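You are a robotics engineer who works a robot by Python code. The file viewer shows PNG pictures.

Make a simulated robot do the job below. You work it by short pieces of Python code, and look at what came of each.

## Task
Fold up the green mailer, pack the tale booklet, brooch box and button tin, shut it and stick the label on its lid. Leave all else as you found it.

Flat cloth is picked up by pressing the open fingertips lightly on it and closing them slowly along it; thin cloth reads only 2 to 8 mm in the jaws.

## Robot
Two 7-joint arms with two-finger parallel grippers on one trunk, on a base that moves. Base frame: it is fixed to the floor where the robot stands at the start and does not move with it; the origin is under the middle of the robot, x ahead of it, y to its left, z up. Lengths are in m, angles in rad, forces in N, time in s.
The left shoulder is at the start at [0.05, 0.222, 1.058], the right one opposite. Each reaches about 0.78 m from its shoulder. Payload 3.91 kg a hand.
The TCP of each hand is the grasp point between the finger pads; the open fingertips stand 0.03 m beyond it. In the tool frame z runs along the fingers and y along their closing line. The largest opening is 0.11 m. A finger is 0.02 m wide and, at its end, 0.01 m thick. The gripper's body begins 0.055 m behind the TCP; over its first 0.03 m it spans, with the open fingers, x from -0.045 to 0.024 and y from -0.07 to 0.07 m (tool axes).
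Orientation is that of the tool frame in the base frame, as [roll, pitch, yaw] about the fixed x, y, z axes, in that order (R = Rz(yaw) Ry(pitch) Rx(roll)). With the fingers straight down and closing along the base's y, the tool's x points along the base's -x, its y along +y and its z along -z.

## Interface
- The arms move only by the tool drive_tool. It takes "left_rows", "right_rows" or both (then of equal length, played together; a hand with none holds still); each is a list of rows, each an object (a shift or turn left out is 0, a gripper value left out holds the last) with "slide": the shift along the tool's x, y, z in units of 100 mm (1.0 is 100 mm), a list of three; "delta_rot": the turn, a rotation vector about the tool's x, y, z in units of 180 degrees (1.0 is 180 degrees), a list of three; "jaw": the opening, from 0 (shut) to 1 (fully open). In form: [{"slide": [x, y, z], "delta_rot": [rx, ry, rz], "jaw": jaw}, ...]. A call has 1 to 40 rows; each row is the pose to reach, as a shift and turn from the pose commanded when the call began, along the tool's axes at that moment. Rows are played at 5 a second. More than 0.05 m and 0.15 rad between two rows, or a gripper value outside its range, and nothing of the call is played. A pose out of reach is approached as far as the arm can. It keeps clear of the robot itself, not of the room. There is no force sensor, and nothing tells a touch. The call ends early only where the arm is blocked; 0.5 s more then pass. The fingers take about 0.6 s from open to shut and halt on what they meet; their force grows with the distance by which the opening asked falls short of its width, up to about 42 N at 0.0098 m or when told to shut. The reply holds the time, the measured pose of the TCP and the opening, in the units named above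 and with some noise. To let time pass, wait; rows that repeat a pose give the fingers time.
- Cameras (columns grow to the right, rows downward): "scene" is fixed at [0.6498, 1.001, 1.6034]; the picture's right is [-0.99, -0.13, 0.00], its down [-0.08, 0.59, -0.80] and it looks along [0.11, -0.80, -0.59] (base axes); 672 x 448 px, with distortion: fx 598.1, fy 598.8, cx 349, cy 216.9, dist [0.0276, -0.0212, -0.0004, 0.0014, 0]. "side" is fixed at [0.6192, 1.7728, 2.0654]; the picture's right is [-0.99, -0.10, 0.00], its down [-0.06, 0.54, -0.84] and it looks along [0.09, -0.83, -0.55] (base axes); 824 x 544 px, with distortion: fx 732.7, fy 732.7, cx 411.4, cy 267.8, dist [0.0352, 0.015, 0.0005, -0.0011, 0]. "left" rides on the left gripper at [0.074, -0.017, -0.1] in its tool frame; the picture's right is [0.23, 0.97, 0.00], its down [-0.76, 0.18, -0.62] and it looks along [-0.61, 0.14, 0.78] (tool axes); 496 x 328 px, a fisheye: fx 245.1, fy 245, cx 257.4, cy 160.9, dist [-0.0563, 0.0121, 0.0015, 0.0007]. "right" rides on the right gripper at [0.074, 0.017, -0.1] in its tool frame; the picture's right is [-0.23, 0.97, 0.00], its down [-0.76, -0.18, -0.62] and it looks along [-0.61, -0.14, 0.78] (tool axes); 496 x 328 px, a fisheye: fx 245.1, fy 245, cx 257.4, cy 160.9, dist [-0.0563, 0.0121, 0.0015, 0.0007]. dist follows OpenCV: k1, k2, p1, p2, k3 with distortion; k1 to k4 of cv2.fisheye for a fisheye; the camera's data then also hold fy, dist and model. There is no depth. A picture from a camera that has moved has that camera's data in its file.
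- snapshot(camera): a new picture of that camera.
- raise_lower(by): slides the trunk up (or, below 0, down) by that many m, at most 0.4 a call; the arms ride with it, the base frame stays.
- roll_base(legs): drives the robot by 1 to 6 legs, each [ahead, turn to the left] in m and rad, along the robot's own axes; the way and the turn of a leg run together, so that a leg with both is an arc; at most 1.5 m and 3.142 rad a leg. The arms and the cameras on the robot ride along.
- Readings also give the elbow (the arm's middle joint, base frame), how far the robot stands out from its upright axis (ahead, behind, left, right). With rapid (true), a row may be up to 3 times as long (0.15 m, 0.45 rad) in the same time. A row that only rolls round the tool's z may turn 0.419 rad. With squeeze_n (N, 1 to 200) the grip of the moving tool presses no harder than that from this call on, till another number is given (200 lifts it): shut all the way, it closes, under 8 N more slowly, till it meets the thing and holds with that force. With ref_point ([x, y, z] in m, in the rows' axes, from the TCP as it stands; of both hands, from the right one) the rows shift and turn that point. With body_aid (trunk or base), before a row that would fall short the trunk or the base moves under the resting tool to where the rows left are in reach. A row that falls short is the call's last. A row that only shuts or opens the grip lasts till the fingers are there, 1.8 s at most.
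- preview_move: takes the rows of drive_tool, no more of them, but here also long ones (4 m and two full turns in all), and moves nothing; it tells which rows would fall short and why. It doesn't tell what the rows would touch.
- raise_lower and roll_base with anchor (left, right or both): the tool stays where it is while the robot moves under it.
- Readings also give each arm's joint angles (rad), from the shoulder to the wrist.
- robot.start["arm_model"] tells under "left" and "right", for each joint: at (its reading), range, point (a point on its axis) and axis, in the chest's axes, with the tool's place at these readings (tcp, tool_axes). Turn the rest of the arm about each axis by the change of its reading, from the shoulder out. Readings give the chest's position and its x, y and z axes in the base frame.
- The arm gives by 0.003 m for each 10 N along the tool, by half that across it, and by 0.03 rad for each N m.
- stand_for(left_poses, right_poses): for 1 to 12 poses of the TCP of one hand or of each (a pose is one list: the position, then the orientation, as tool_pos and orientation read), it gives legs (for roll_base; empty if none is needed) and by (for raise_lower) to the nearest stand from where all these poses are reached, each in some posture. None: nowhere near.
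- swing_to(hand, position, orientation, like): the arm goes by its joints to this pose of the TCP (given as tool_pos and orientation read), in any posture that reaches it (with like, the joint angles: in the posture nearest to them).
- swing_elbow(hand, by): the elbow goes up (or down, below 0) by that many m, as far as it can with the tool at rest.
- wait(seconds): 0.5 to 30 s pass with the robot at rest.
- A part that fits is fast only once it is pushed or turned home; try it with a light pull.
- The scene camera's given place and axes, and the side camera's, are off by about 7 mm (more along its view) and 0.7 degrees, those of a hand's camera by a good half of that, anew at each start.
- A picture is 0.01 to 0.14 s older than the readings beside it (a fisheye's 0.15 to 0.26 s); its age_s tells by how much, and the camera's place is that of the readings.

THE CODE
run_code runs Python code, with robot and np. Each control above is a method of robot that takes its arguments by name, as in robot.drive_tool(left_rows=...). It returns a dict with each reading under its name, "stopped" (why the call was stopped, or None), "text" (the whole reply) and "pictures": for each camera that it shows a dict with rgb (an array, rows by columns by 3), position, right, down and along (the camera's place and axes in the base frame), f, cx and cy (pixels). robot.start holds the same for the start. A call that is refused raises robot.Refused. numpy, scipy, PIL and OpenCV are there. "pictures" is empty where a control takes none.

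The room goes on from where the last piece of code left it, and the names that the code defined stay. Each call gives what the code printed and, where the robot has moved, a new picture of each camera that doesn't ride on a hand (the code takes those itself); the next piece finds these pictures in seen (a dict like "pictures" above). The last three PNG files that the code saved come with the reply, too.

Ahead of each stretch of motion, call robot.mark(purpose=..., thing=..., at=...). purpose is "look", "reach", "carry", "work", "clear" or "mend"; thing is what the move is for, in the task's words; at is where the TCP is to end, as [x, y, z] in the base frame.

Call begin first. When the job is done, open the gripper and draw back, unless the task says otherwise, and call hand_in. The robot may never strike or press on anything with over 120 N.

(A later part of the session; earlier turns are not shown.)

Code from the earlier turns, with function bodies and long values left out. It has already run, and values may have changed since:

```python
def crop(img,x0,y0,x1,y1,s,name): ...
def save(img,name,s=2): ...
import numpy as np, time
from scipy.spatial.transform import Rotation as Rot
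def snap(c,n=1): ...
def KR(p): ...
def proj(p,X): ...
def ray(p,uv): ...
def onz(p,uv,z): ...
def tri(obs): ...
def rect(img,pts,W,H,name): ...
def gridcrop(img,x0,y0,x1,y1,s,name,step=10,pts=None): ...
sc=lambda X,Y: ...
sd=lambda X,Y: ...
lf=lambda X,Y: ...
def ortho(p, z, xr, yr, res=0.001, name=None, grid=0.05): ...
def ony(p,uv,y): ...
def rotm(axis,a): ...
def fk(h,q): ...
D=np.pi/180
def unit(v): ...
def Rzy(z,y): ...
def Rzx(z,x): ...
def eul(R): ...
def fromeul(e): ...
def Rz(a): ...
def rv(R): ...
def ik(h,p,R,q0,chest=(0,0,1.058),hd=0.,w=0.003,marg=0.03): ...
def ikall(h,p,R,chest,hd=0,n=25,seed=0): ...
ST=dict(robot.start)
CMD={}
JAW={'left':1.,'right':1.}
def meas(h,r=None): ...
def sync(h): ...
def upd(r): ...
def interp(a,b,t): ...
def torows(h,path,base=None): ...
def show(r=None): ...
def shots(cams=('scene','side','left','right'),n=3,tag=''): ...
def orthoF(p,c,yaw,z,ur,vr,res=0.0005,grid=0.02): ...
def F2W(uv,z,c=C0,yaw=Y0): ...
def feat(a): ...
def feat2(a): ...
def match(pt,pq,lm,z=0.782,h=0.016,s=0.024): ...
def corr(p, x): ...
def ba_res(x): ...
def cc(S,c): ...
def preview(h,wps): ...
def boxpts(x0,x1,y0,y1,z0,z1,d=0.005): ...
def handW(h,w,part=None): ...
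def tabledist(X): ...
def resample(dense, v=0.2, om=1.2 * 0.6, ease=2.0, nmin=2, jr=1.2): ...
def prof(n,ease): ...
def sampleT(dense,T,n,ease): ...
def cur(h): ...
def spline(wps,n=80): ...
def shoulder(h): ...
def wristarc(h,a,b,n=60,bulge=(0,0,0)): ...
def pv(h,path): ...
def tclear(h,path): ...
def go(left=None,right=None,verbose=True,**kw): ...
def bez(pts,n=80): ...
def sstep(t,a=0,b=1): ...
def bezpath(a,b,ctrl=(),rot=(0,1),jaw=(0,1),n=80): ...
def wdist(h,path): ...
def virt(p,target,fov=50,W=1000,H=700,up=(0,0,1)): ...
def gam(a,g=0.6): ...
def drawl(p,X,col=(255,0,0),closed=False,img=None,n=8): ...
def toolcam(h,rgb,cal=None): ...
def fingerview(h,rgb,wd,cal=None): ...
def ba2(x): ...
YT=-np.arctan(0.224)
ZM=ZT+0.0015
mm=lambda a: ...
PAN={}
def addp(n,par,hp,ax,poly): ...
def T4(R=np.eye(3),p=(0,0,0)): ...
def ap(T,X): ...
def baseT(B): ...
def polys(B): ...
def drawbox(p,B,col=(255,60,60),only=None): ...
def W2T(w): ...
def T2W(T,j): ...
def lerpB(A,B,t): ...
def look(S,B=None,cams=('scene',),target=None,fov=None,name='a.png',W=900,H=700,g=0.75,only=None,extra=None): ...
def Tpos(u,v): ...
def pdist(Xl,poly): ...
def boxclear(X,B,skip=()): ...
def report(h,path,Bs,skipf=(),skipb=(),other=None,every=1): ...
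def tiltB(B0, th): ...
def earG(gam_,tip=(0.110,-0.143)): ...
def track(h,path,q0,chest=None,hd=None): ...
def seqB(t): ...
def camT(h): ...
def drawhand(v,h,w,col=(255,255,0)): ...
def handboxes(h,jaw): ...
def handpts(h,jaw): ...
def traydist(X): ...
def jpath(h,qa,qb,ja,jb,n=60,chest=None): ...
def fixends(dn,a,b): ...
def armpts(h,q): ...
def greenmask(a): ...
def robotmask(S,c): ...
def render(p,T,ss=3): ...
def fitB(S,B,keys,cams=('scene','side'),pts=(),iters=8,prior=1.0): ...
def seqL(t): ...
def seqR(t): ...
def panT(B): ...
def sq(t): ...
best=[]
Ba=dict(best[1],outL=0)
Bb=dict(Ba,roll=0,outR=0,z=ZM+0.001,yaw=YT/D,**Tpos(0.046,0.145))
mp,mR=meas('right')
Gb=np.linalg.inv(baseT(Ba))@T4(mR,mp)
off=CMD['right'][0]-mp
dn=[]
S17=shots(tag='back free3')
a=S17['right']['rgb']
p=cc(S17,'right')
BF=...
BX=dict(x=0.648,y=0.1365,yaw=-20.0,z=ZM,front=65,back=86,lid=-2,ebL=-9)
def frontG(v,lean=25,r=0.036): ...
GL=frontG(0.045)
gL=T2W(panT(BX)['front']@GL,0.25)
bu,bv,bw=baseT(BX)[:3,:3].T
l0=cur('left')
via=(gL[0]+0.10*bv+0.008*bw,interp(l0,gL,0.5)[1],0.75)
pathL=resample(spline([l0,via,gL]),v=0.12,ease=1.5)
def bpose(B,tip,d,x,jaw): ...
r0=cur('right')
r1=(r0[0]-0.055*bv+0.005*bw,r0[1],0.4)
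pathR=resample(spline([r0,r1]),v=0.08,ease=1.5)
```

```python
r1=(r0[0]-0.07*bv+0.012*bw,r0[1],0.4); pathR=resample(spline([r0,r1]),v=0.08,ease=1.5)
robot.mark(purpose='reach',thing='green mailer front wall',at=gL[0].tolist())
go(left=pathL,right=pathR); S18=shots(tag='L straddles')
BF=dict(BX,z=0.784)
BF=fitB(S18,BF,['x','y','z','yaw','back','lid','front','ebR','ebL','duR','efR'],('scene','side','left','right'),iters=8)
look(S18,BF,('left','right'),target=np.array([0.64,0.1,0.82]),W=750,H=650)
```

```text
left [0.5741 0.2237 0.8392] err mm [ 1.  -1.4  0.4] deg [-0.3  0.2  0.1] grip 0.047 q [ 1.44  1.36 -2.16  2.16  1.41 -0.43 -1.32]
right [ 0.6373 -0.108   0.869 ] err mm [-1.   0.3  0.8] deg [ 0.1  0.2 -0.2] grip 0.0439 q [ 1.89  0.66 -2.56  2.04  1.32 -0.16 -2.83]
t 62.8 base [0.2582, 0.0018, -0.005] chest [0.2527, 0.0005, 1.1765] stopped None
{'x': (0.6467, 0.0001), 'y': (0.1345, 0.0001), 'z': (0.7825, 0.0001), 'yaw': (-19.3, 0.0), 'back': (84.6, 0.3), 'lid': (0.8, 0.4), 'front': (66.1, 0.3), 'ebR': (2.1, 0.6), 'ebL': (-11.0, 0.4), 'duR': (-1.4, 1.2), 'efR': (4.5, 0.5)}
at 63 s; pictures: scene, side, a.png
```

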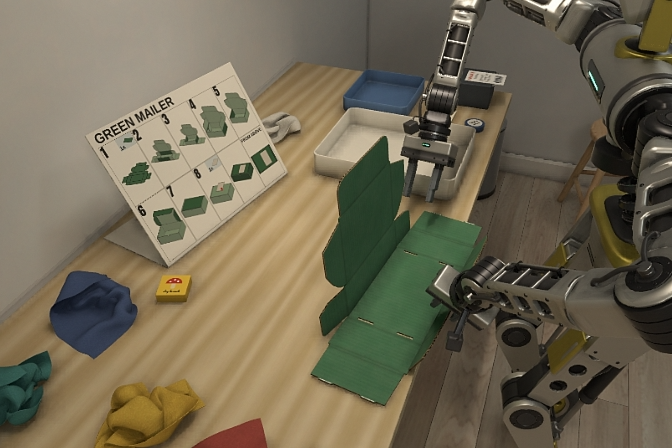

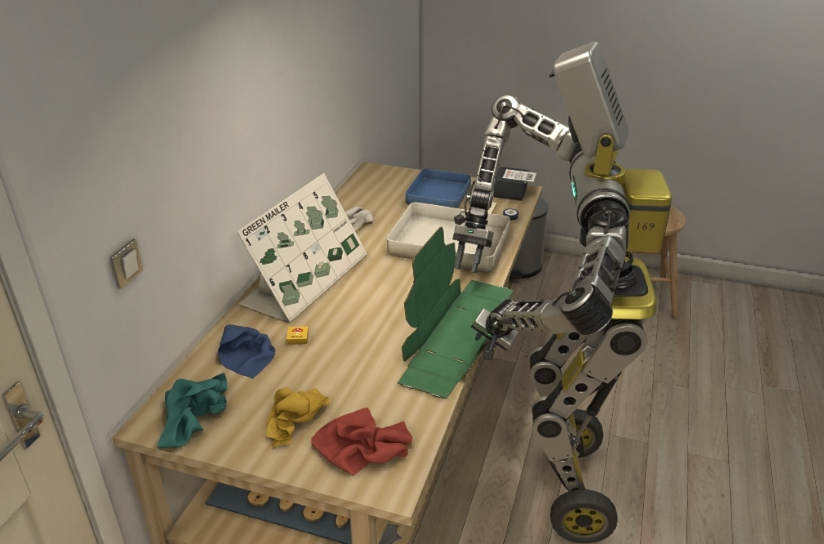

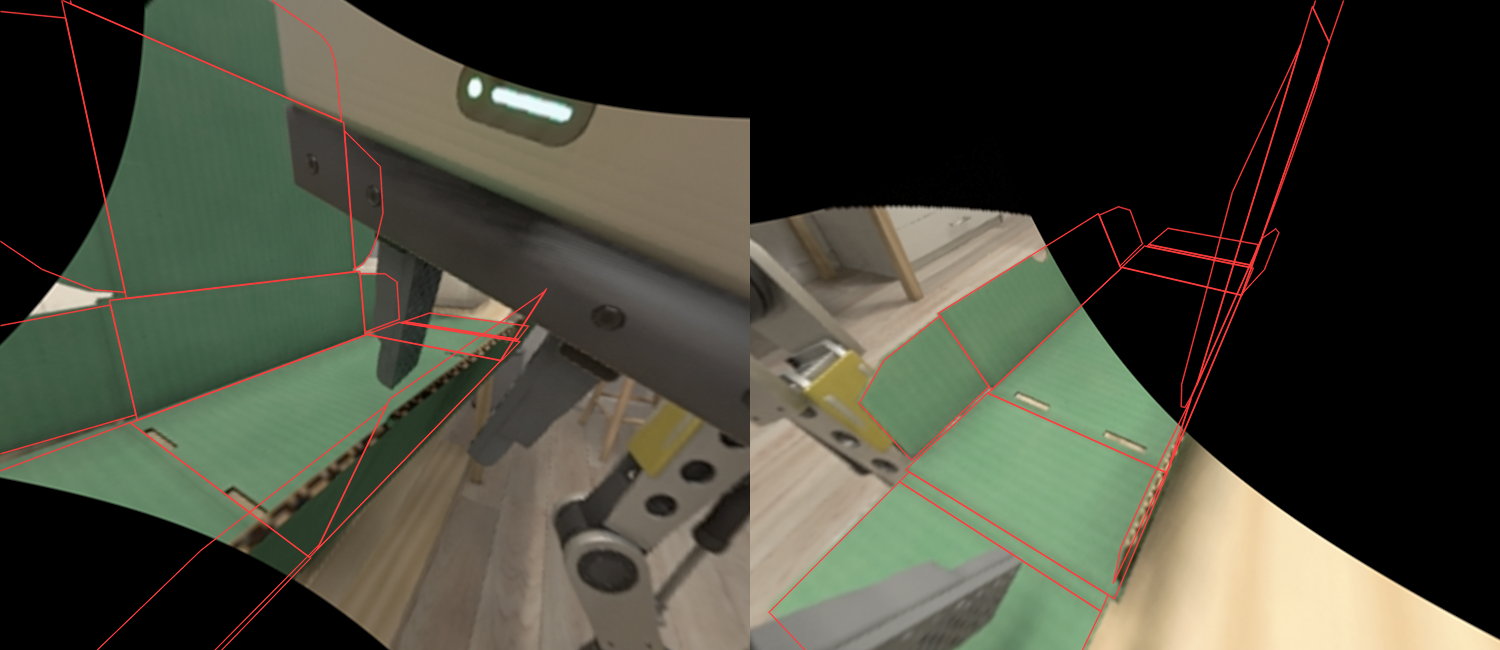

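```python
BX=dict(x=0.647,y=0.135,yaw=-19.5,z=ZM,front=65,back=85,lid=0,ebL=-10)
B2=dict(BX,yaw=YT/D,front=91,**Tpos(0.036,0.15))
def inpoly(q,P2):
    ins=np.zeros(len(q),bool)
    for a,b in zip(P2,np.roll(P2,-1,0)):
        if abs(b[1]-a[1])>1e-12: ins^=((a[1]>q[:,1])!=(b[1]>q[:,1]))&(q[:,0]<a[0]+(q[:,1]-a[1])*(b[0]-a[0])/(b[1]-a[1]))
    return ins
def touch(h,B,n,loc,R,jaw=0.,fing=('f1','f2'),gap=0.,side=-1):
    # put the fingertip against the panel's outer (side=-1) or inner face, near loc
    T=panT(B)[n]; nrm=T[:3,2]*side; hp=handpts(h,jaw); F=np.vstack([hp[k] for k in fing]); tipc=F[F[:,2]>0.0299].mean(0)
    p=ap(T,np.r_[loc,0])[0]-R@tipc; Xl=ap(np.linalg.inv(T),F@R.T+p); m=inpoly(Xl[:,:2],PAN[n][3][:,:2])
    s=(Xl[m,2]*side).min(); return (p+nrm*(0.0015+gap-s),R,jaw)
def bR(B,d,x): return baseT(B)[:3,:3]@Rzx(-unit(d),x)
def mixv(t,ts,vs): return np.array([np.interp(t,ts,np.array(vs,float)[:,i]) for i in range(3)])
def pokeBack(h,B,e,gap=0.):
    s=-1 if h=='right' else 1; k='ebR' if s<0 else 'ebL'; Bb=dict(B,**{k:e})
    d=mixv(e,[0,60,110,168],[(0.12,0.72*s,0.68),(-0.15,0.66*s,0.72),(-0.42,0.48*s,0.77),(-0.58,0.25*s,0.78)])
    return touch(h,Bb,k,(0.074+0.022,s*(0.1125+0.050)),bR(B,d,(-1,0,0)),gap=gap),Bb
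def pokeFront(h,B,e,gap=0.):
    s=-1 if h=='right' else 1; k='efR' if s<0 else 'efL'; Bb=dict(B,**{k:e})
    d=mixv(e,[0,90,168],[(-0.3,0.2*s,0.93),(-0.05,0.3*s,0.95),(0.14,0.2*s,0.96)])
    return touch(h,Bb,k,(-0.074-0.030,s*(0.1125+0.050)),bR(B,d,(-1,0,0)),gap=gap),Bb
GLn=np.linalg.inv(panT(BX)['front'])@W2T(cur('left')); L2=T2W(panT(B2)['front']@GLn,0.)
o=[pokeBack('right',B2,0,0.015)]+[pokeBack('right',B2,e) for e in np.linspace(0,168,9)]; pb=[a for a,b in o]
report('right',pb,[b for a,b in o],skipf=('ebR',),other=[L2])
o=[pokeFront('right',dict(B2,ebR=88),e) for e in np.linspace(0,168,7)]; pf=[a for a,b in o]
report('right',pf,[b for a,b in o],skipf=('efR',),other=[L2])
qR=np.array(ST['right_joint angles'])
for q in sorted(ikall('right',pb[0][0],pb[0][1],ST['chest position'],n=16),key=lambda q:np.linalg.norm(q-qR)):
    Q,E=track('right',pb+pf,q); print(q.round(2),Q[len(pb)-1].round(2),Q[-1].round(2),E.max().round(4))
```

```text
0 fing outR 21 body duR 21 table 12 tray 18 wr 0.44 hand 252
 1 fing outR 13 body duR 20 table 14 tray 19 wr 0.42 hand 243
 2 fing outR 13 body duR 18 table 16 tray 22 wr 0.39 hand 235
 3 fing outR 14 body duR 17 table 17 tray 30 wr 0.36 hand 221
 4 fing outR 15 body duR 34 table 18 tray 44 wr 0.34 hand 202
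 5 fing outR 16 body duR 38 table 19 tray 69 wr 0.32 hand 180
 6 fing base 16 body efR 39 table 19 tray 98 wr 0.33 hand 147
 7 fing base 15 body efR 33 table 18 tray 124 wr 0.35 hand 121
 8 fing base 14 body front 25 table 17 tray 150 wr 0.37 hand 99
 9 fing back 11 body front 10 table 16 tray 171 wr 0.39 hand 83
 0 fing outR 28 body efR 57 table 50 tray 122 wr 0.28 hand 170
 1 fing outR 23 body front 56 table 35 tray 102 wr 0.29 hand 173
 2 fing outR 23 body front 52 table 28 tray 97 wr 0.31 hand 165
 3 fing ebR 21 body efR 51 table 27 tray 113 wr 0.34 hand 145
 4 fing ebR 17 body ebR 48 table 27 tray 137 wr 0.36 hand 121
 5 fing base 24 body ebR 40 table 27 tray 162 wr 0.39 hand 94
 6 fing front 11 body front 39 table 27 tray 183 wr 0.41 hand 73
[ 1.09  0.74 -1.66  1.6  -1.19  0.59 -2.55] [ 1.23  0.09 -1.96  1.8  -2.7   1.39 -0.8 ] [ 1.26  0.15 -1.78  1.75 -1.84  1.15 -1.3 ] 0.0046
[ 0.88  0.73 -1.36  1.6  -1.4   0.75 -2.47] [ 1.23  0.09 -1.96  1.8  -2.71  1.39 -0.8 ] [ 1.26  0.15 -1.77  1.75 -1.84  1.15 -1.3 ] 0.0047
[ 0.75  0.7  -1.18  1.6  -1.5   0.85 -2.46] [ 1.23  0.09 -1.96  1.8  -2.71  1.39 -0.8 ] [ 1.26  0.15 -1.77  1.75 -1.84  1.15 -1.3 ] 0.0048
[ 0.54  0.59 -0.84  1.6  -1.7   1.05 -2.47] [ 1.23  0.09 -1.96  1.8  -2.71  1.39 -0.8 ] [ 1.26  0.15 -1.77  1.75 -1.84  1.15 -1.3 ] 0.0049
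[ 0.45  0.52 -0.69  1.6  -1.79  1.16 -2.49] [ 1.23  0.09 -1.96  1.8  -2.71  1.39 -0.8 ] [ 1.26  0.15 -1.77  1.75 -1.84  1.15 -1.3 ] 0.005
[ 0.45  0.51 -0.68  1.6  -1.8   1.17 -2.49] [ 1.23  0.09 -1.96  1.8  -2.71  1.39 -0.8 ] [ 1.26  0.15 -1.77  1.75 -1.84  1.15 -1.3 ] 0.005
[ 0.38  0.43 -0.56  1.6   1.26 -1.26  0.63] [ 0.21 -0.03 -0.97  1.8  -0.32 -1.46  1.27] [ 0.26 -0.2  -0.74  1.75  0.28 -1.97  1.1 ] 0.0
[ 0.38  0.43 -0.55  1.6   1.26 -1.27  0.62] [ 0.21 -0.04 -0.96  1.8  -0.32 -1.46  1.26] [ 0.26 -0.21 -0.74  1.75  0.28 -1.97  1.09] 0.0
[ 0.34  0.37 -0.46  1.6   1.19 -1.34  0.6 ] [ 0.15 -0.08 -0.91  1.8  -0.37 -1.44  1.2 ] [ 0.25 -0.22 -0.73  1.75  0.26 -1.98  1.08] 0.0
[ 1.65  0.47 -2.54  1.6   0.43  0.35  2.55] [ 1.38  0.02 -2.11  1.8   0.53 -1.31  2.5 ] [ 1.42  0.11 -1.94  1.75  1.42 -0.99  1.89] 0.0
[ 1.55  0.57 -2.35  1.6  -0.09  0.32  2.97] [ 1.6  -0.15 -2.32  1.8   0.67 -1.15  2.74] [ 1.65 -0.01 -2.17  1.75  1.62 -0.72  1.9 ] 0.0001
at 63 s; pictures: none, as the robot has not moved
```

```python
def fitn(dense,n,ease=2):
    d=[np.linalg.norm(b[0]-a[0])+0.25*np.linalg.norm(rv(b[1]@a[1].T))+1e-6 for a,b in zip(dense,dense[1:])]; T=np.r_[0,np.cumsum(d)]; return sampleT(dense,T/T[-1],n,ease)
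r0=cur('right'); pre=pokeBack('right',B2,0,0.018)[0]
via=(ap(baseT(B2),[0.085,-0.235,0.075])[0],interp(r0,pre,0.6)[1],0.0)
pathR=resample(spline([r0,via,pre]),v=0.1,om=0.65); n=len(pathR)
BL=[lerpB(BX,B2,sstep((i+1)/n,0,0.7)) for i in range(n)]
pathL=[T2W(panT(B)['front']@GLn,0.) for B in BL]
report('right',pathR,BL,other=pathL,every=2)
t=pv('right',pathR[::2]+pb+pf)
ok=t.startswith('every') and min(min(boxclear(handW('right',w),B).values()) for w,B in zip(pathR,BL))>0.008 and min(traydist(handW('right',w)).min() for w in pathR)>0.012
if ok:
    robot.mark(purpose='work',thing='green mailer front wall',at=pathL[-1][0].tolist())
    go(left=[cur('left')[:2]+(0.,)],squeeze_n=200,verbose=False)
    go(left=pathL,right=pathR); S19=shots(tag='squared')
    BF=fitB(S19,dict(B2,z=0.783),['x','y','z','yaw','back','lid','front','ebR','efR'],('scene','side','left','right'),iters=8)
    look(S19,BF,('scene','right'),target=np.array([0.64,0.05,0.82]),W=750,H=650); print(B2)
```

```text
0 fing ebR 32 body duR 52 table 55 tray 44 wr 0.34 hand 275
 2 fing ebR 28 body duR 57 table 55 tray 42 wr 0.34 hand 280
 4 fing ebR 26 body duR 62 table 51 tray 33 wr 0.35 hand 283
 6 fing ebR 25 body duR 70 table 47 tray 25 wr 0.36 hand 285
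 8 fing ebR 23 body duR 65 table 45 tray 12 wr 0.37 hand 285
10 fing ebR 16 body duR 57 table 38 tray 5 wr 0.39 hand 281
12 fing ebR 9 body duR 39 table 27 tray 8 wr 0.41 hand 269
14 fing ebR 16 body duR 23 table 14 tray 17 wr 0.44 hand 256
15 fing ebR 17 body duR 22 table 12 tray 18 wr 0.44 hand 254
preview: right hand would fall short: row 3, 4, 5, 17, 18, 19, 21, 22, 23, 24, 25 (row 3: joint 3, 7 at its end (1 is at the shoulder); short by 0.003 m and 0.07 rad; another posture of the arm reaches the last pose; with body_aid the robot looks for a place from which the rows are in reach)
at 63 s; pictures: scene, side
```

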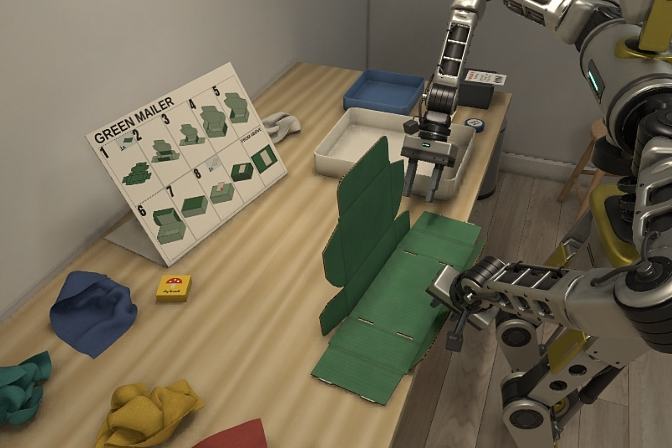

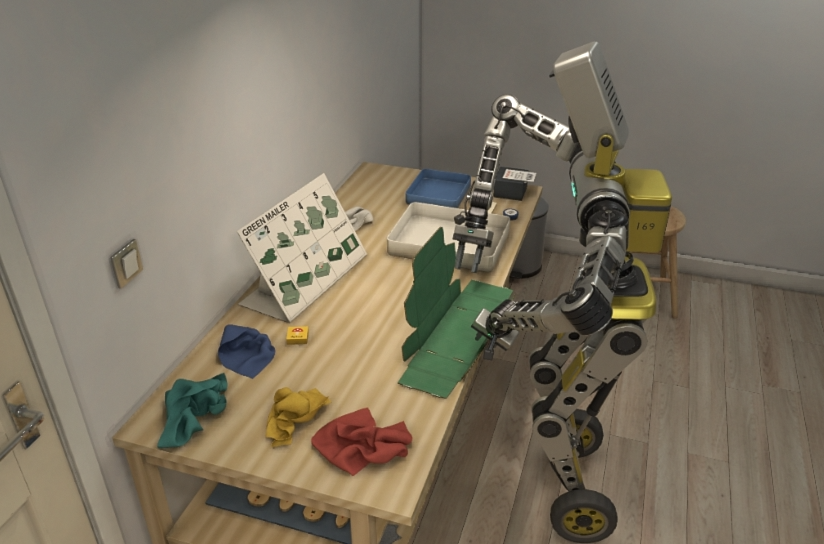

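```python
def allclear(h,path,Bs):
    if isinstance(Bs,dict): Bs=[Bs]*len(path)
    o=[]
    for w,B in zip(path,Bs):
        X=handW(h,w)[::2]; o.append((min(boxclear(X,B).values()),traydist(X).min(),tabledist(X).min()))
    return (np.array(o).min(0)*1e3).round()
bu,bv,bw=baseT(B2)[:3,:3].T
hiR=(pre[0]-0.035*bv+0.075*bw,bR(B2,(0.05,-0.62,0.78),(-1,0,0)),0.)
qB,e=ik('right',hiR[0],hiR[1],np.array([0.8,0.9,-1.1,1.8,1.7,-0.9,0.65]),ST['chest position']); print(qB.round(2),e)
dn=fixends(jpath('right',qR,qB,JAW['right'],0.,80),cur('right'),hiR)
print(np.array([w[0] for w in dn[::10]]).round(3).tolist())
dn=[(w[0]+np.sin(np.pi*t)*0.02*bw,w[1],w[2]) for w,t in zip(dn,np.linspace(0,1,80))]
dn2=spline([hiR,pre],20); pathR=resample(dn+dn2[1:],v=0.12,om=0.72,ease=1.5); n=len(pathR)
BL=[lerpB(BX,B2,sstep((i+1)/n,0.3,0.75)) for i in range(n)]; pathL=[T2W(panT(B)['front']@GLn,0.) for B in BL]
print(n,allclear('right',pathR,BL)); Q,E=track('right',pathR+pb+pf,qR); print(E.max(),Q[n-1].round(2))
t=pv('right',pathR[1::2]+pb+pf)
```

```text
[ 0.9   0.85 -1.16  1.86  1.5  -1.    1.01] 4.692604505778492e-05
[[0.638, -0.108, 0.868], [0.639, -0.082, 0.869], [0.642, -0.061, 0.872], [0.646, -0.049, 0.878], [0.653, -0.044, 0.884], [0.661, -0.047, 0.89], [0.668, -0.058, 0.894], [0.675, -0.077, 0.896]]
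37 [ 0. 19. 13.]
0.072205704359743 [ 1.29  0.7  -1.95  1.59  2.27 -0.46  0.41]
preview: right hand would fall short: row 12, 27, 28, 29, 31, 32, 33, 34, 35 (row 12: joint 7 at its end (1 is at the shoulder); short by 0.004 m and 2.915 rad; another posture of the arm reaches the last pose; with body_aid the robot looks for a place from which the rows are in reach)
at 63 s; pictures: scene, side
```

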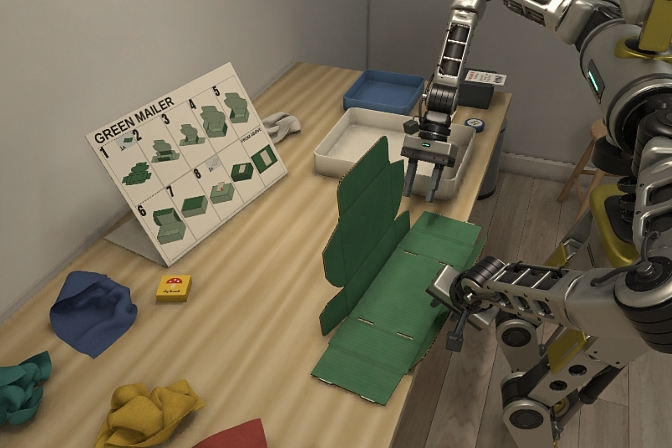

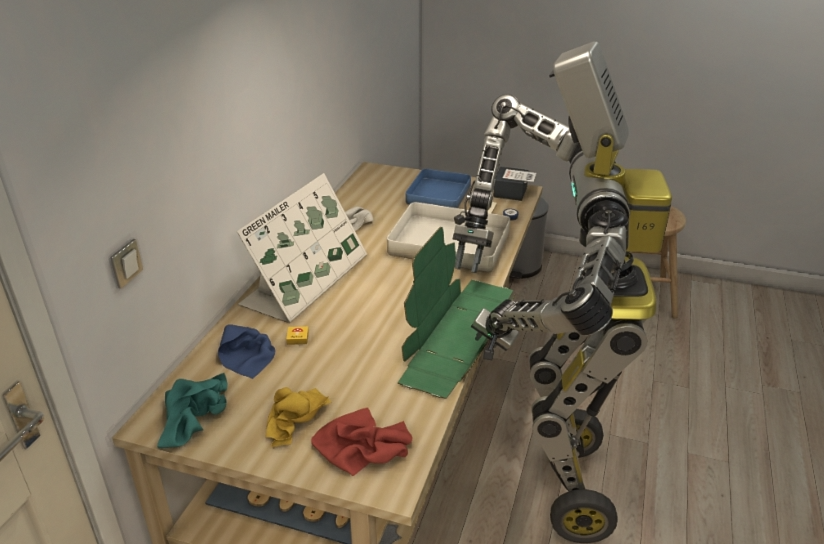

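```python
def torows(h,path,base=None):
    p0,R0=base or CMD[h]; rows=[]; prev=np.zeros(3)
    for w in path:
        r=rv(R0.T@w[1]); nr=np.linalg.norm(r)
        if nr>1e-6:
            r2=r*(1-2*np.pi/nr)
            if np.linalg.norm(r2-prev)<np.linalg.norm(r-prev): r=r2
        prev=r; d={'slide':[float(x) for x in R0.T@(w[0]-p0)*10],'delta_rot':[float(x) for x in r/np.pi]}
        if len(w)>2 and w[2] is not None: d['jaw']=float(np.clip(w[2],0,1))
        rows.append(d)
    return rows
def rollpath(a,b,ctrl,extra,n=100,rot=(0,1),jaw=(0,0.5)):
    # swing the finger axis the short way, and roll about it by the remaining angle plus extra full turns
    za,zb=a[1][:,2],b[1][:,2]; ax=np.cross(za,zb); sw=unit(ax)*np.arctan2(np.linalg.norm(ax),za@zb) if np.linalg.norm(ax)>1e-9 else np.zeros(3)
    ro=rv((Rot.from_rotvec(sw).as_matrix()@a[1]).T@b[1])[2]+2*np.pi*extra; out=[]
    for p,t in zip(bez([a[0],*ctrl,b[0]],n),np.linspace(0,1,n)):
        s=np.clip((t-rot[0])/(rot[1]-rot[0]),0,1); j=np.clip((t-jaw[0])/(jaw[1]-jaw[0]),0,1)
        out.append((p,Rot.from_rotvec(sw*s).as_matrix()@a[1]@Rz(ro*s),a[2]+(b[2]-a[2])*j))
    return out
r0=cur('right'); hiR=(pre[0]-0.03*bv+0.055*bw,pre[1],0.)
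dn=rollpath(r0,hiR,[r0[0]-0.04*bv+0.06*bw,hiR[0]-0.04*bv+0.05*bw],1)
pathR=resample(dn+spline([hiR,pre],20)[1:],v=0.12,om=0.72,ease=1.5); n=len(pathR)
BL=[lerpB(BX,B2,sstep((i+1)/n,0.3,0.75)) for i in range(n)]; pathL=[T2W(panT(B)['front']@GLn,0.) for B in BL]
print(n,allclear('right',pathR,BL))
t=pv('right',pathR[1::2]+pb+pf)
```

```text
36 [16. 19. 13.]
preview: every row is in reach
at 63 s; pictures: scene, side
```

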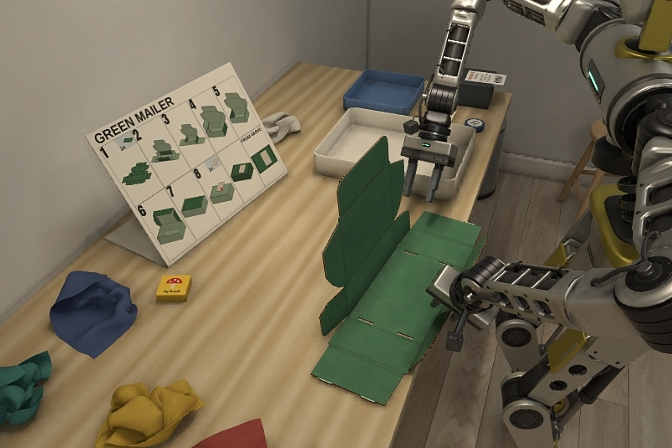

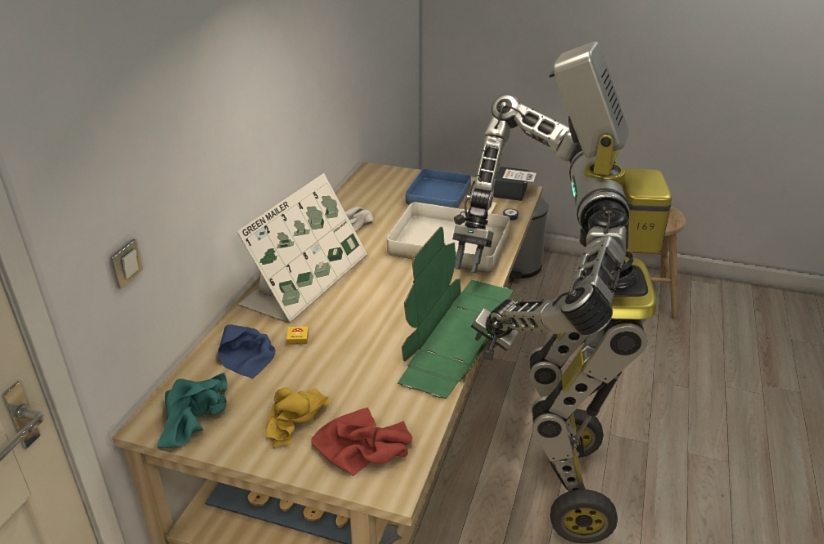

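```python
def go(left=None,right=None,verbose=True,**kw):
    P_={h:list(p) for h,p in(('left',left),('right',right)) if p is not None}; n=max(len(p) for p in P_.values())
    for h in P_: P_[h]+= [P_[h][-1]]*(n-len(P_[h]))
    i=0
    while i<n:
        j=min(n,i+40)
        r=robot.drive_tool(**{h+'_rows':torows(h,P_[h][i:j]) for h in P_},**kw); upd(r)
        for h in P_:
            w=P_[h][j-1]; CMD[h]=(np.array(w[0]).copy(),w[1].copy())
            if w[2] is not None: JAW[h]=w[2]
        if r['stopped'] or 'short' in r['text']: print('STOPPED',r['text']); break
        i=j
    if verbose: show()
    return r
robot.mark(purpose='work',thing='green mailer front wall',at=pathL[-1][0].tolist())
go(left=[cur('left')[:2]+(0.,)],squeeze_n=200,verbose=False); print(ST['left_grip_width'])
go(left=pathL,right=pathR); S19=shots(tag='squared')
BF=fitB(S19,dict(B2,z=0.783),['x','y','z','yaw','back','lid','front','ebR','efR'],('scene','side','left','right'),iters=8)
look(S19,BF,('scene','right'),target=np.array([0.64,0.05,0.82]),W=750,H=650); print(B2)
```

```text
0.0026
left [0.5626 0.2131 0.844 ] err mm [-0.2  0.  -0.3] deg [-0.2 -0.3 -0.2] grip 0.0026 q [ 1.48  1.18 -2.09  2.08  1.67 -0.81 -1.07]
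right [ 0.6864 -0.0654  0.8204] err mm [-0.1 -0.3 -0.8] deg [-0.   0.1  0.1] grip 0.0001 q [ 1.33  0.67 -2.03  1.57  2.4  -0.42  0.32]
t 72.0 base [0.2582, 0.0018, -0.005] chest [0.2518, 0.0002, 1.1817] stopped None
{'x': (0.6191, 0.0001), 'y': (0.1372, 0.0001), 'z': (0.7816, 0.0001), 'yaw': (-13.4, 0.0), 'back': (78.5, 0.1), 'lid': (-0.2, 0.2), 'front': (82.1, 0.2), 'ebR': (3.9, 0.1), 'efR': (-0.0, 14.0)}
{'x': np.float64(0.6199169532282149), 'y': np.float64(0.13850374530746984), 'yaw': np.float64(-12.625836878907315), 'z': 0.7815, 'front': 91, 'back': 85, 'lid': 0, 'ebL': -10}
at 72 s; pictures: scene, side, a.png
```

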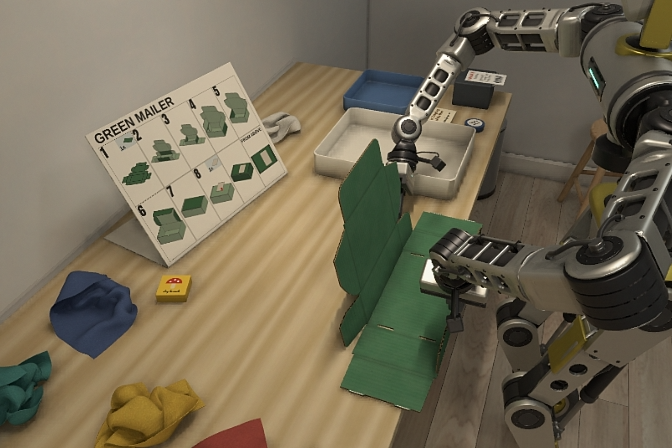

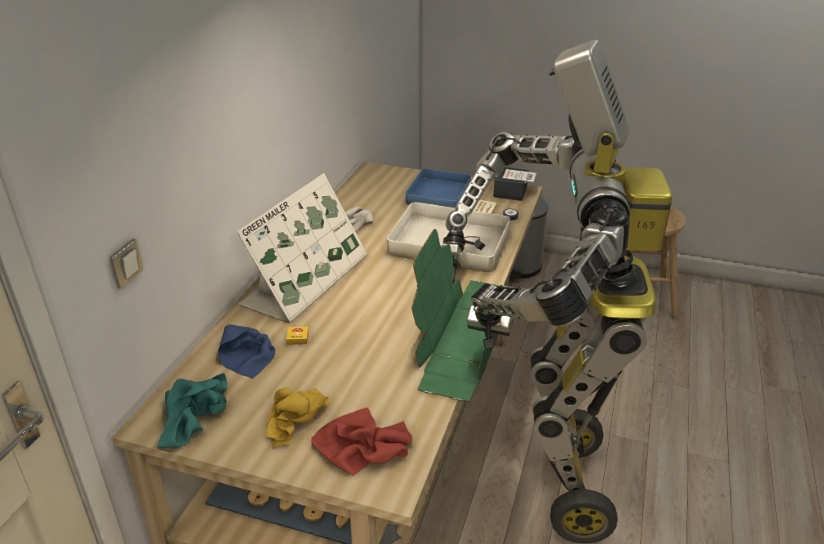

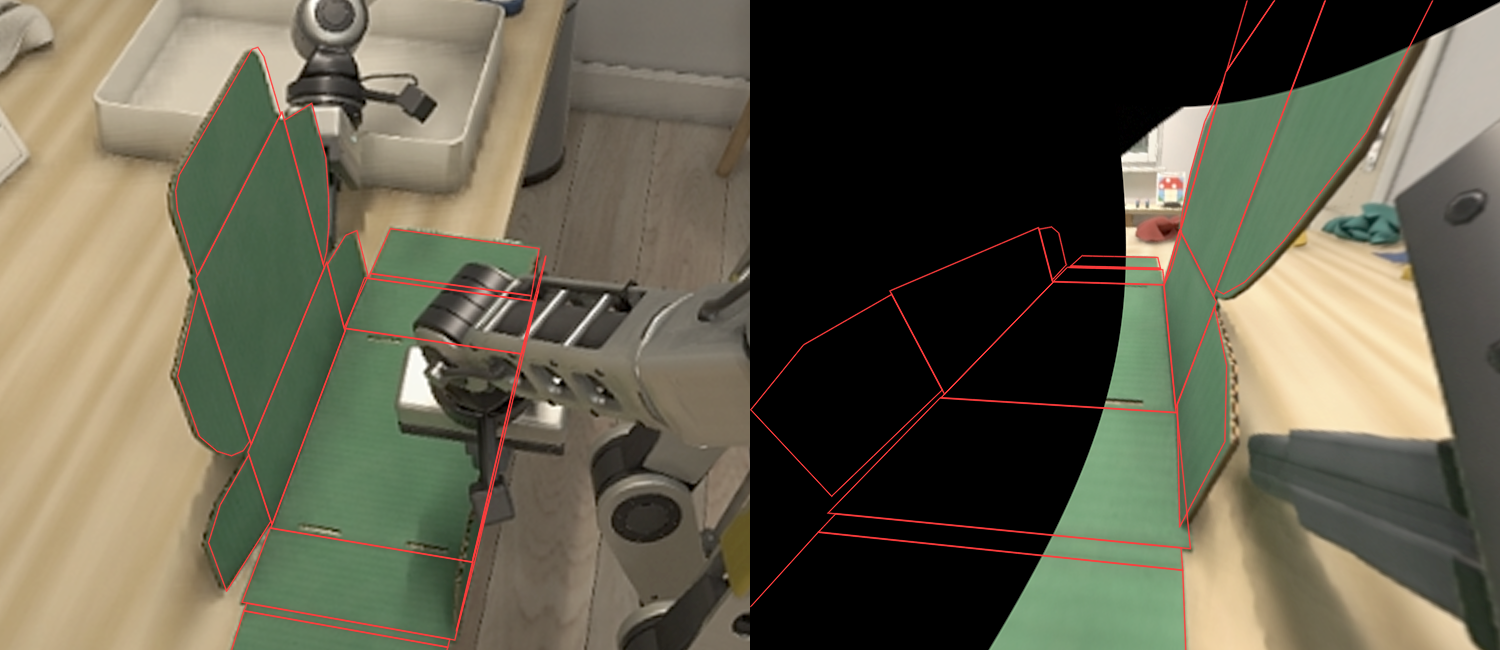

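```python
B2.update(back=78,yaw=-13.0,x=0.6195,y=0.138)
def bk(e): return dict(B2,back=np.interp(e,[0,40,100,168],[78,81,79,75]))
o=[pokeBack('right',bk(e),e) for e in np.linspace(0,168,40)]; dn=[cur('right')]+[a for a,b in o]
pathR=resample(dn,v=0.07,om=0.6); print(len(pathR)); report('right',[a for a,b in o],[b for a,b in o],skipf=('ebR',),other=[cur('left')],every=8)
if pv('right',pathR).startswith('every'):
    robot.mark(purpose='work',thing='green mailer back right ear',at=pathR[-1][0].tolist())
    go(right=pathR+[pathR[-1]]*6); S20=shots(tag='ebR over',n=1)
    BF=fitB(S20,dict(o[-1][1]),['back','lid'],('scene','side'),iters=6)
    look(S20,BF,('scene','left'),target=np.array([0.66,0.05,0.82]),W=750,H=650); save(S20['right']['rgb'],'b.png',2)
```

```text
16
 0 fing outR 13 body duR 20 table 11 tray 17 wr 0.43 hand 247
 8 fing outR 15 body duR 18 table 18 tray 26 wr 0.37 hand 227
16 fing outR 19 body duR 38 table 22 tray 52 wr 0.33 hand 197
24 fing outR 21 body efR 41 table 24 tray 98 wr 0.33 hand 149
32 fing base 20 body front 29 table 23 tray 141 wr 0.36 hand 107
39 fing back 10 body front 6 table 19 tray 172 wr 0.40 hand 83
preview: every row is in reach
left [0.5627 0.2132 0.844 ] err mm [-0.1  0.1 -0.3] deg [-0.1 -0.3 -0.1] grip 0.0026 q [ 1.49  1.18 -2.09  2.08  1.67 -0.82 -1.07]
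right [0.6454 0.057  0.8319] err mm [-0.7 -0.1  1. ] deg [-0.2  0.2 -0.1] grip 0.0001 q [ 0.62  0.14 -1.34  1.79  0.   -1.54  1.71]
t 77.9 base [0.2582, 0.0018, -0.005] chest [0.2517, -0.0003, 1.1788] stopped None
{'back': (73.1, 0.2), 'lid': (1.9, 0.3)}
at 78 s; pictures: scene, side, a.png, b.png
```

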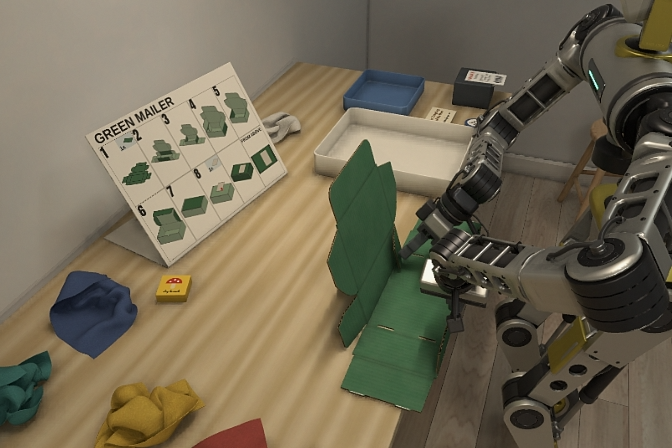

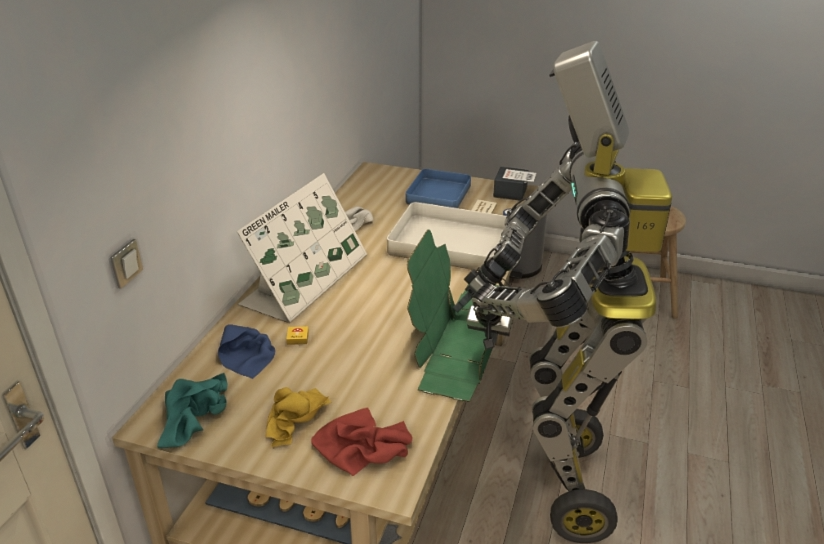

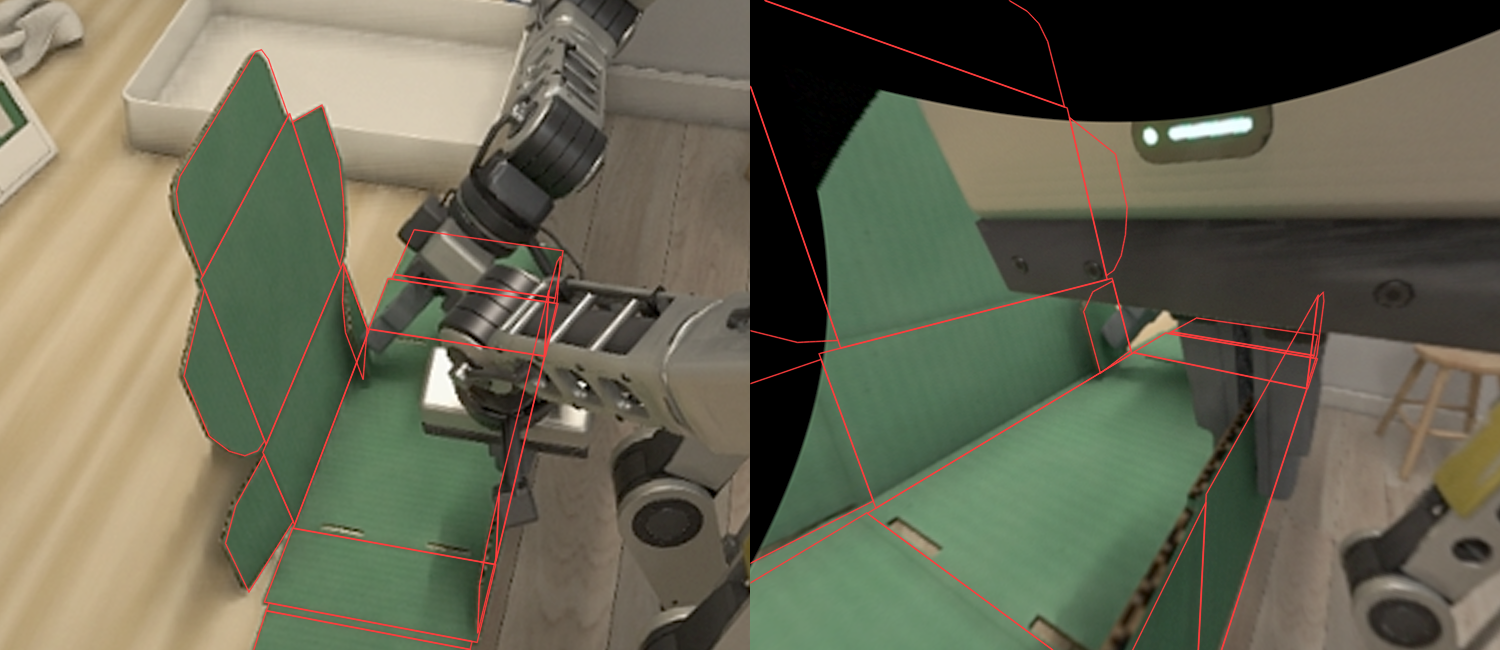

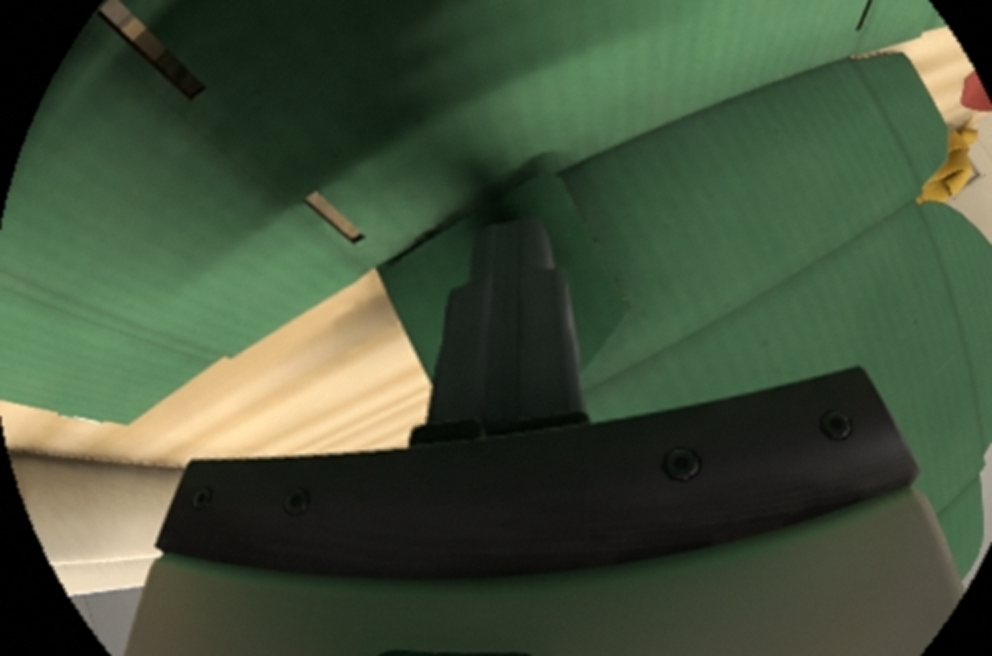

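```python
B2['back']=77
def tipw(B,tip,R,jaw=0.): return (ap(baseT(B),tip)[0]-0.03*R[:,2],R,jaw)
back_=[pokeBack('right',bk(e),e)[0] for e in np.linspace(168,85,14)]
fr=[pokeFront('right',dict(B2,ebR=85),e) for e in np.linspace(0,166,36)]; f0=fr[0][0]
Rm=bR(B2,(-0.25,-0.3,0.92),(-1,0,0))
mid=spline([back_[-1],tipw(B2,(0.0,-0.175,0.035),interp(back_[-1],(0,Rm),0.5)[1]),tipw(B2,(-0.06,-0.212,0.04),Rm),tipw(B2,(-0.098,-0.195,0.035),f0[1]),f0],40)
dn=back_+mid[1:]+[a for a,b in fr[1:]]; pathR=resample(dn,v=0.095,om=0.65); print(len(pathR))
report('right',mid[::5],dict(B2,ebR=85),other=[cur('left')]); report('right',[a for a,b in fr],[b for a,b in fr],skipf=('efR',),other=[cur('left')],every=7)
if allclear('right',mid[4:-4],dict(B2,ebR=85)).min()>5 and pv('right',pathR).startswith('every'):
    robot.mark(purpose='work',thing='green mailer front right ear',at=pathR[-1][0].tolist())
    go(right=pathR+[pathR[-1]]*6); S21=shots(tag='efR over',n=2)
    BF=fitB(S21,dict(fr[-1][1]),['back','lid','ebR'],('scene','side','left','right'),iters=6)
    look(S21,BF,('scene','left'),target=np.array([0.64,0.03,0.82]),W=750,H=650); save(S21['right']['rgb'],'b.png',2)
```

```text
26
 0 fing ebR 0 body efR 47 table 23 tray 72 wr 0.32 hand 178
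 1 fing ebR 22 body efR 60 table 26 tray 65 wr 0.31 hand 193
 2 fing outR 26 body efR 61 table 29 tray 57 wr 0.29 hand 205
 3 fing inR 29 body efR 64 table 32 tray 52 wr 0.27 hand 216
 4 fing efR 19 body efR 72 table 40 tray 65 wr 0.25 hand 226
 5 fing efR 19 body efR 76 table 49 tray 86 wr 0.24 hand 225
 6 fing efR 13 body efR 74 table 63 tray 112 wr 0.24 hand 210
 7 fing efR 12 body efR 67 table 63 tray 122 wr 0.26 hand 190
 0 fing outR 28 body efR 57 table 51 tray 124 wr 0.28 hand 170
 7 fing outR 23 body front 55 table 33 tray 100 wr 0.29 hand 172
14 fing outR 23 body front 51 table 27 tray 101 wr 0.32 hand 159
21 fing ebR 20 body ebR 49 table 27 tray 126 wr 0.35 hand 132
28 fing base 24 body ebR 38 table 27 tray 155 wr 0.38 hand 101
35 fing front 13 body ebR 37 table 27 tray 181 wr 0.41 hand 74
preview: right hand would fall short: row 14, 15, 16 (row 14: the arm would meet the robot's body; short by 0.008 m and 0.017 rad; another posture of the arm reaches the last pose; with body_aid the robot looks for a place from which the rows are in reach)
at 78 s; pictures: scene, side
```

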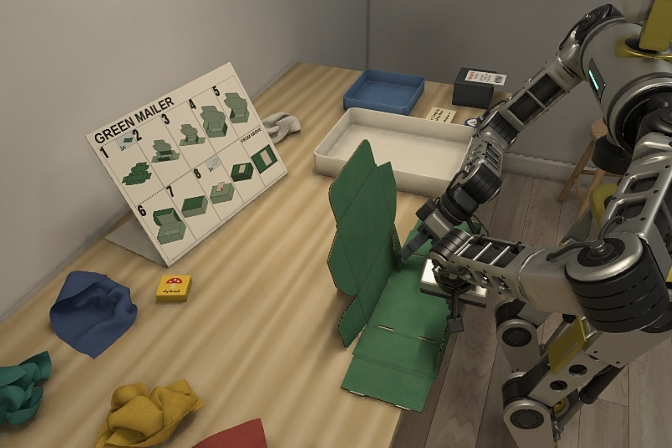

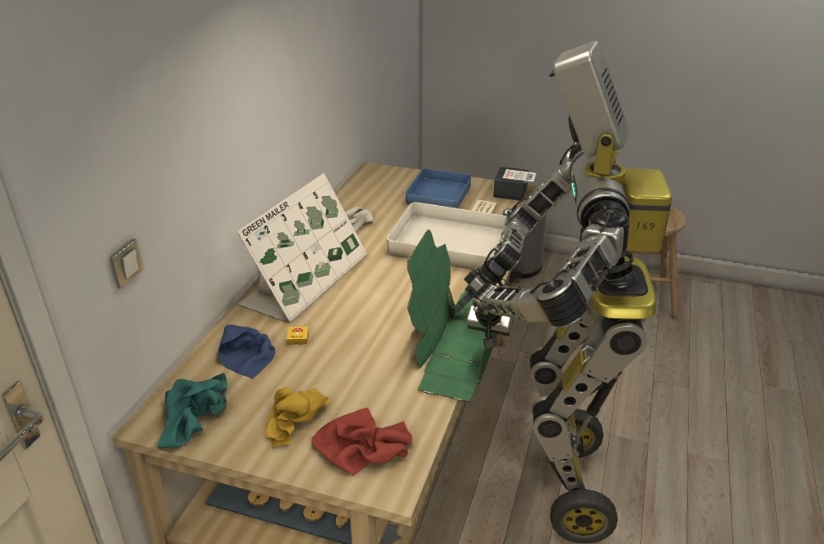

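```python
def pokeFront(h,B,e,gap=0.):
    s=-1 if h=='right' else 1; k='efR' if s<0 else 'efL'; Bb=dict(B,**{k:e})
    d=mixv(e,[0,90,168],[(0.0,0.22*s,0.97),(0.05,0.3*s,0.95),(0.14,0.2*s,0.96)])
    return touch(h,Bb,k,(-0.074-0.030,s*(0.1125+0.050)),bR(B,d,(-1,0,0)),gap=gap),Bb
fr=[pokeFront('right',dict(B2,ebR=85),e) for e in np.linspace(0,166,36)]; f0=fr[0][0]
Rm=bR(B2,(-0.05,-0.3,0.95),(-1,0,0))
mid=spline([back_[-1],tipw(B2,(0.0,-0.175,0.035),interp(back_[-1],(0,Rm),0.6)[1]),tipw(B2,(-0.06,-0.212,0.04),Rm),tipw(B2,(-0.100,-0.197,0.035),f0[1]),f0],40)
dn=back_+mid[1:]+[a for a,b in fr[1:]]; pathR=resample(dn,v=0.095,om=0.65); cl=allclear('right',mid[4:-5],dict(B2,ebR=85)); print(len(pathR),cl)
if cl.min()>4 and pv('right',pathR).startswith('every'):
    robot.mark(purpose='work',thing='green mailer front right ear',at=pathR[-1][0].tolist())
    go(right=pathR+[pathR[-1]]*6); S21=shots(tag='efR over',n=2)
    BF=fitB(S21,dict(fr[-1][1]),['back','lid','ebR'],('scene','side','left','right'),iters=6)
    look(S21,BF,('scene','left'),target=np.array([0.64,0.03,0.82]),W=750,H=650); save(S21['right']['rgb'],'b.png',2)
```

```text
25 [15. 54. 26.]
preview: every row is in reach
left [0.5625 0.2131 0.844 ] err mm [-0.3  0.  -0.3] deg [-0.1 -0.3 -0.1] grip 0.0026 q [ 1.48  1.18 -2.09  2.08  1.67 -0.82 -1.07]
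right [0.5596 0.0754 0.8403] err mm [-0.4 -1.   0.2] deg [ 0.  -0.1  0. ] grip 0.0001 q [ 0.75  0.13 -1.26  1.76  0.9  -1.61  1.61]
t 84.2 base [0.2582, 0.0018, -0.005] chest [0.2518, -0.0003, 1.1792] stopped None
{'back': (73.2, 0.2), 'lid': (1.6, 0.3), 'ebR': (97.7, 2.1)}
at 84 s; pictures: scene, side, a.png, b.png
```

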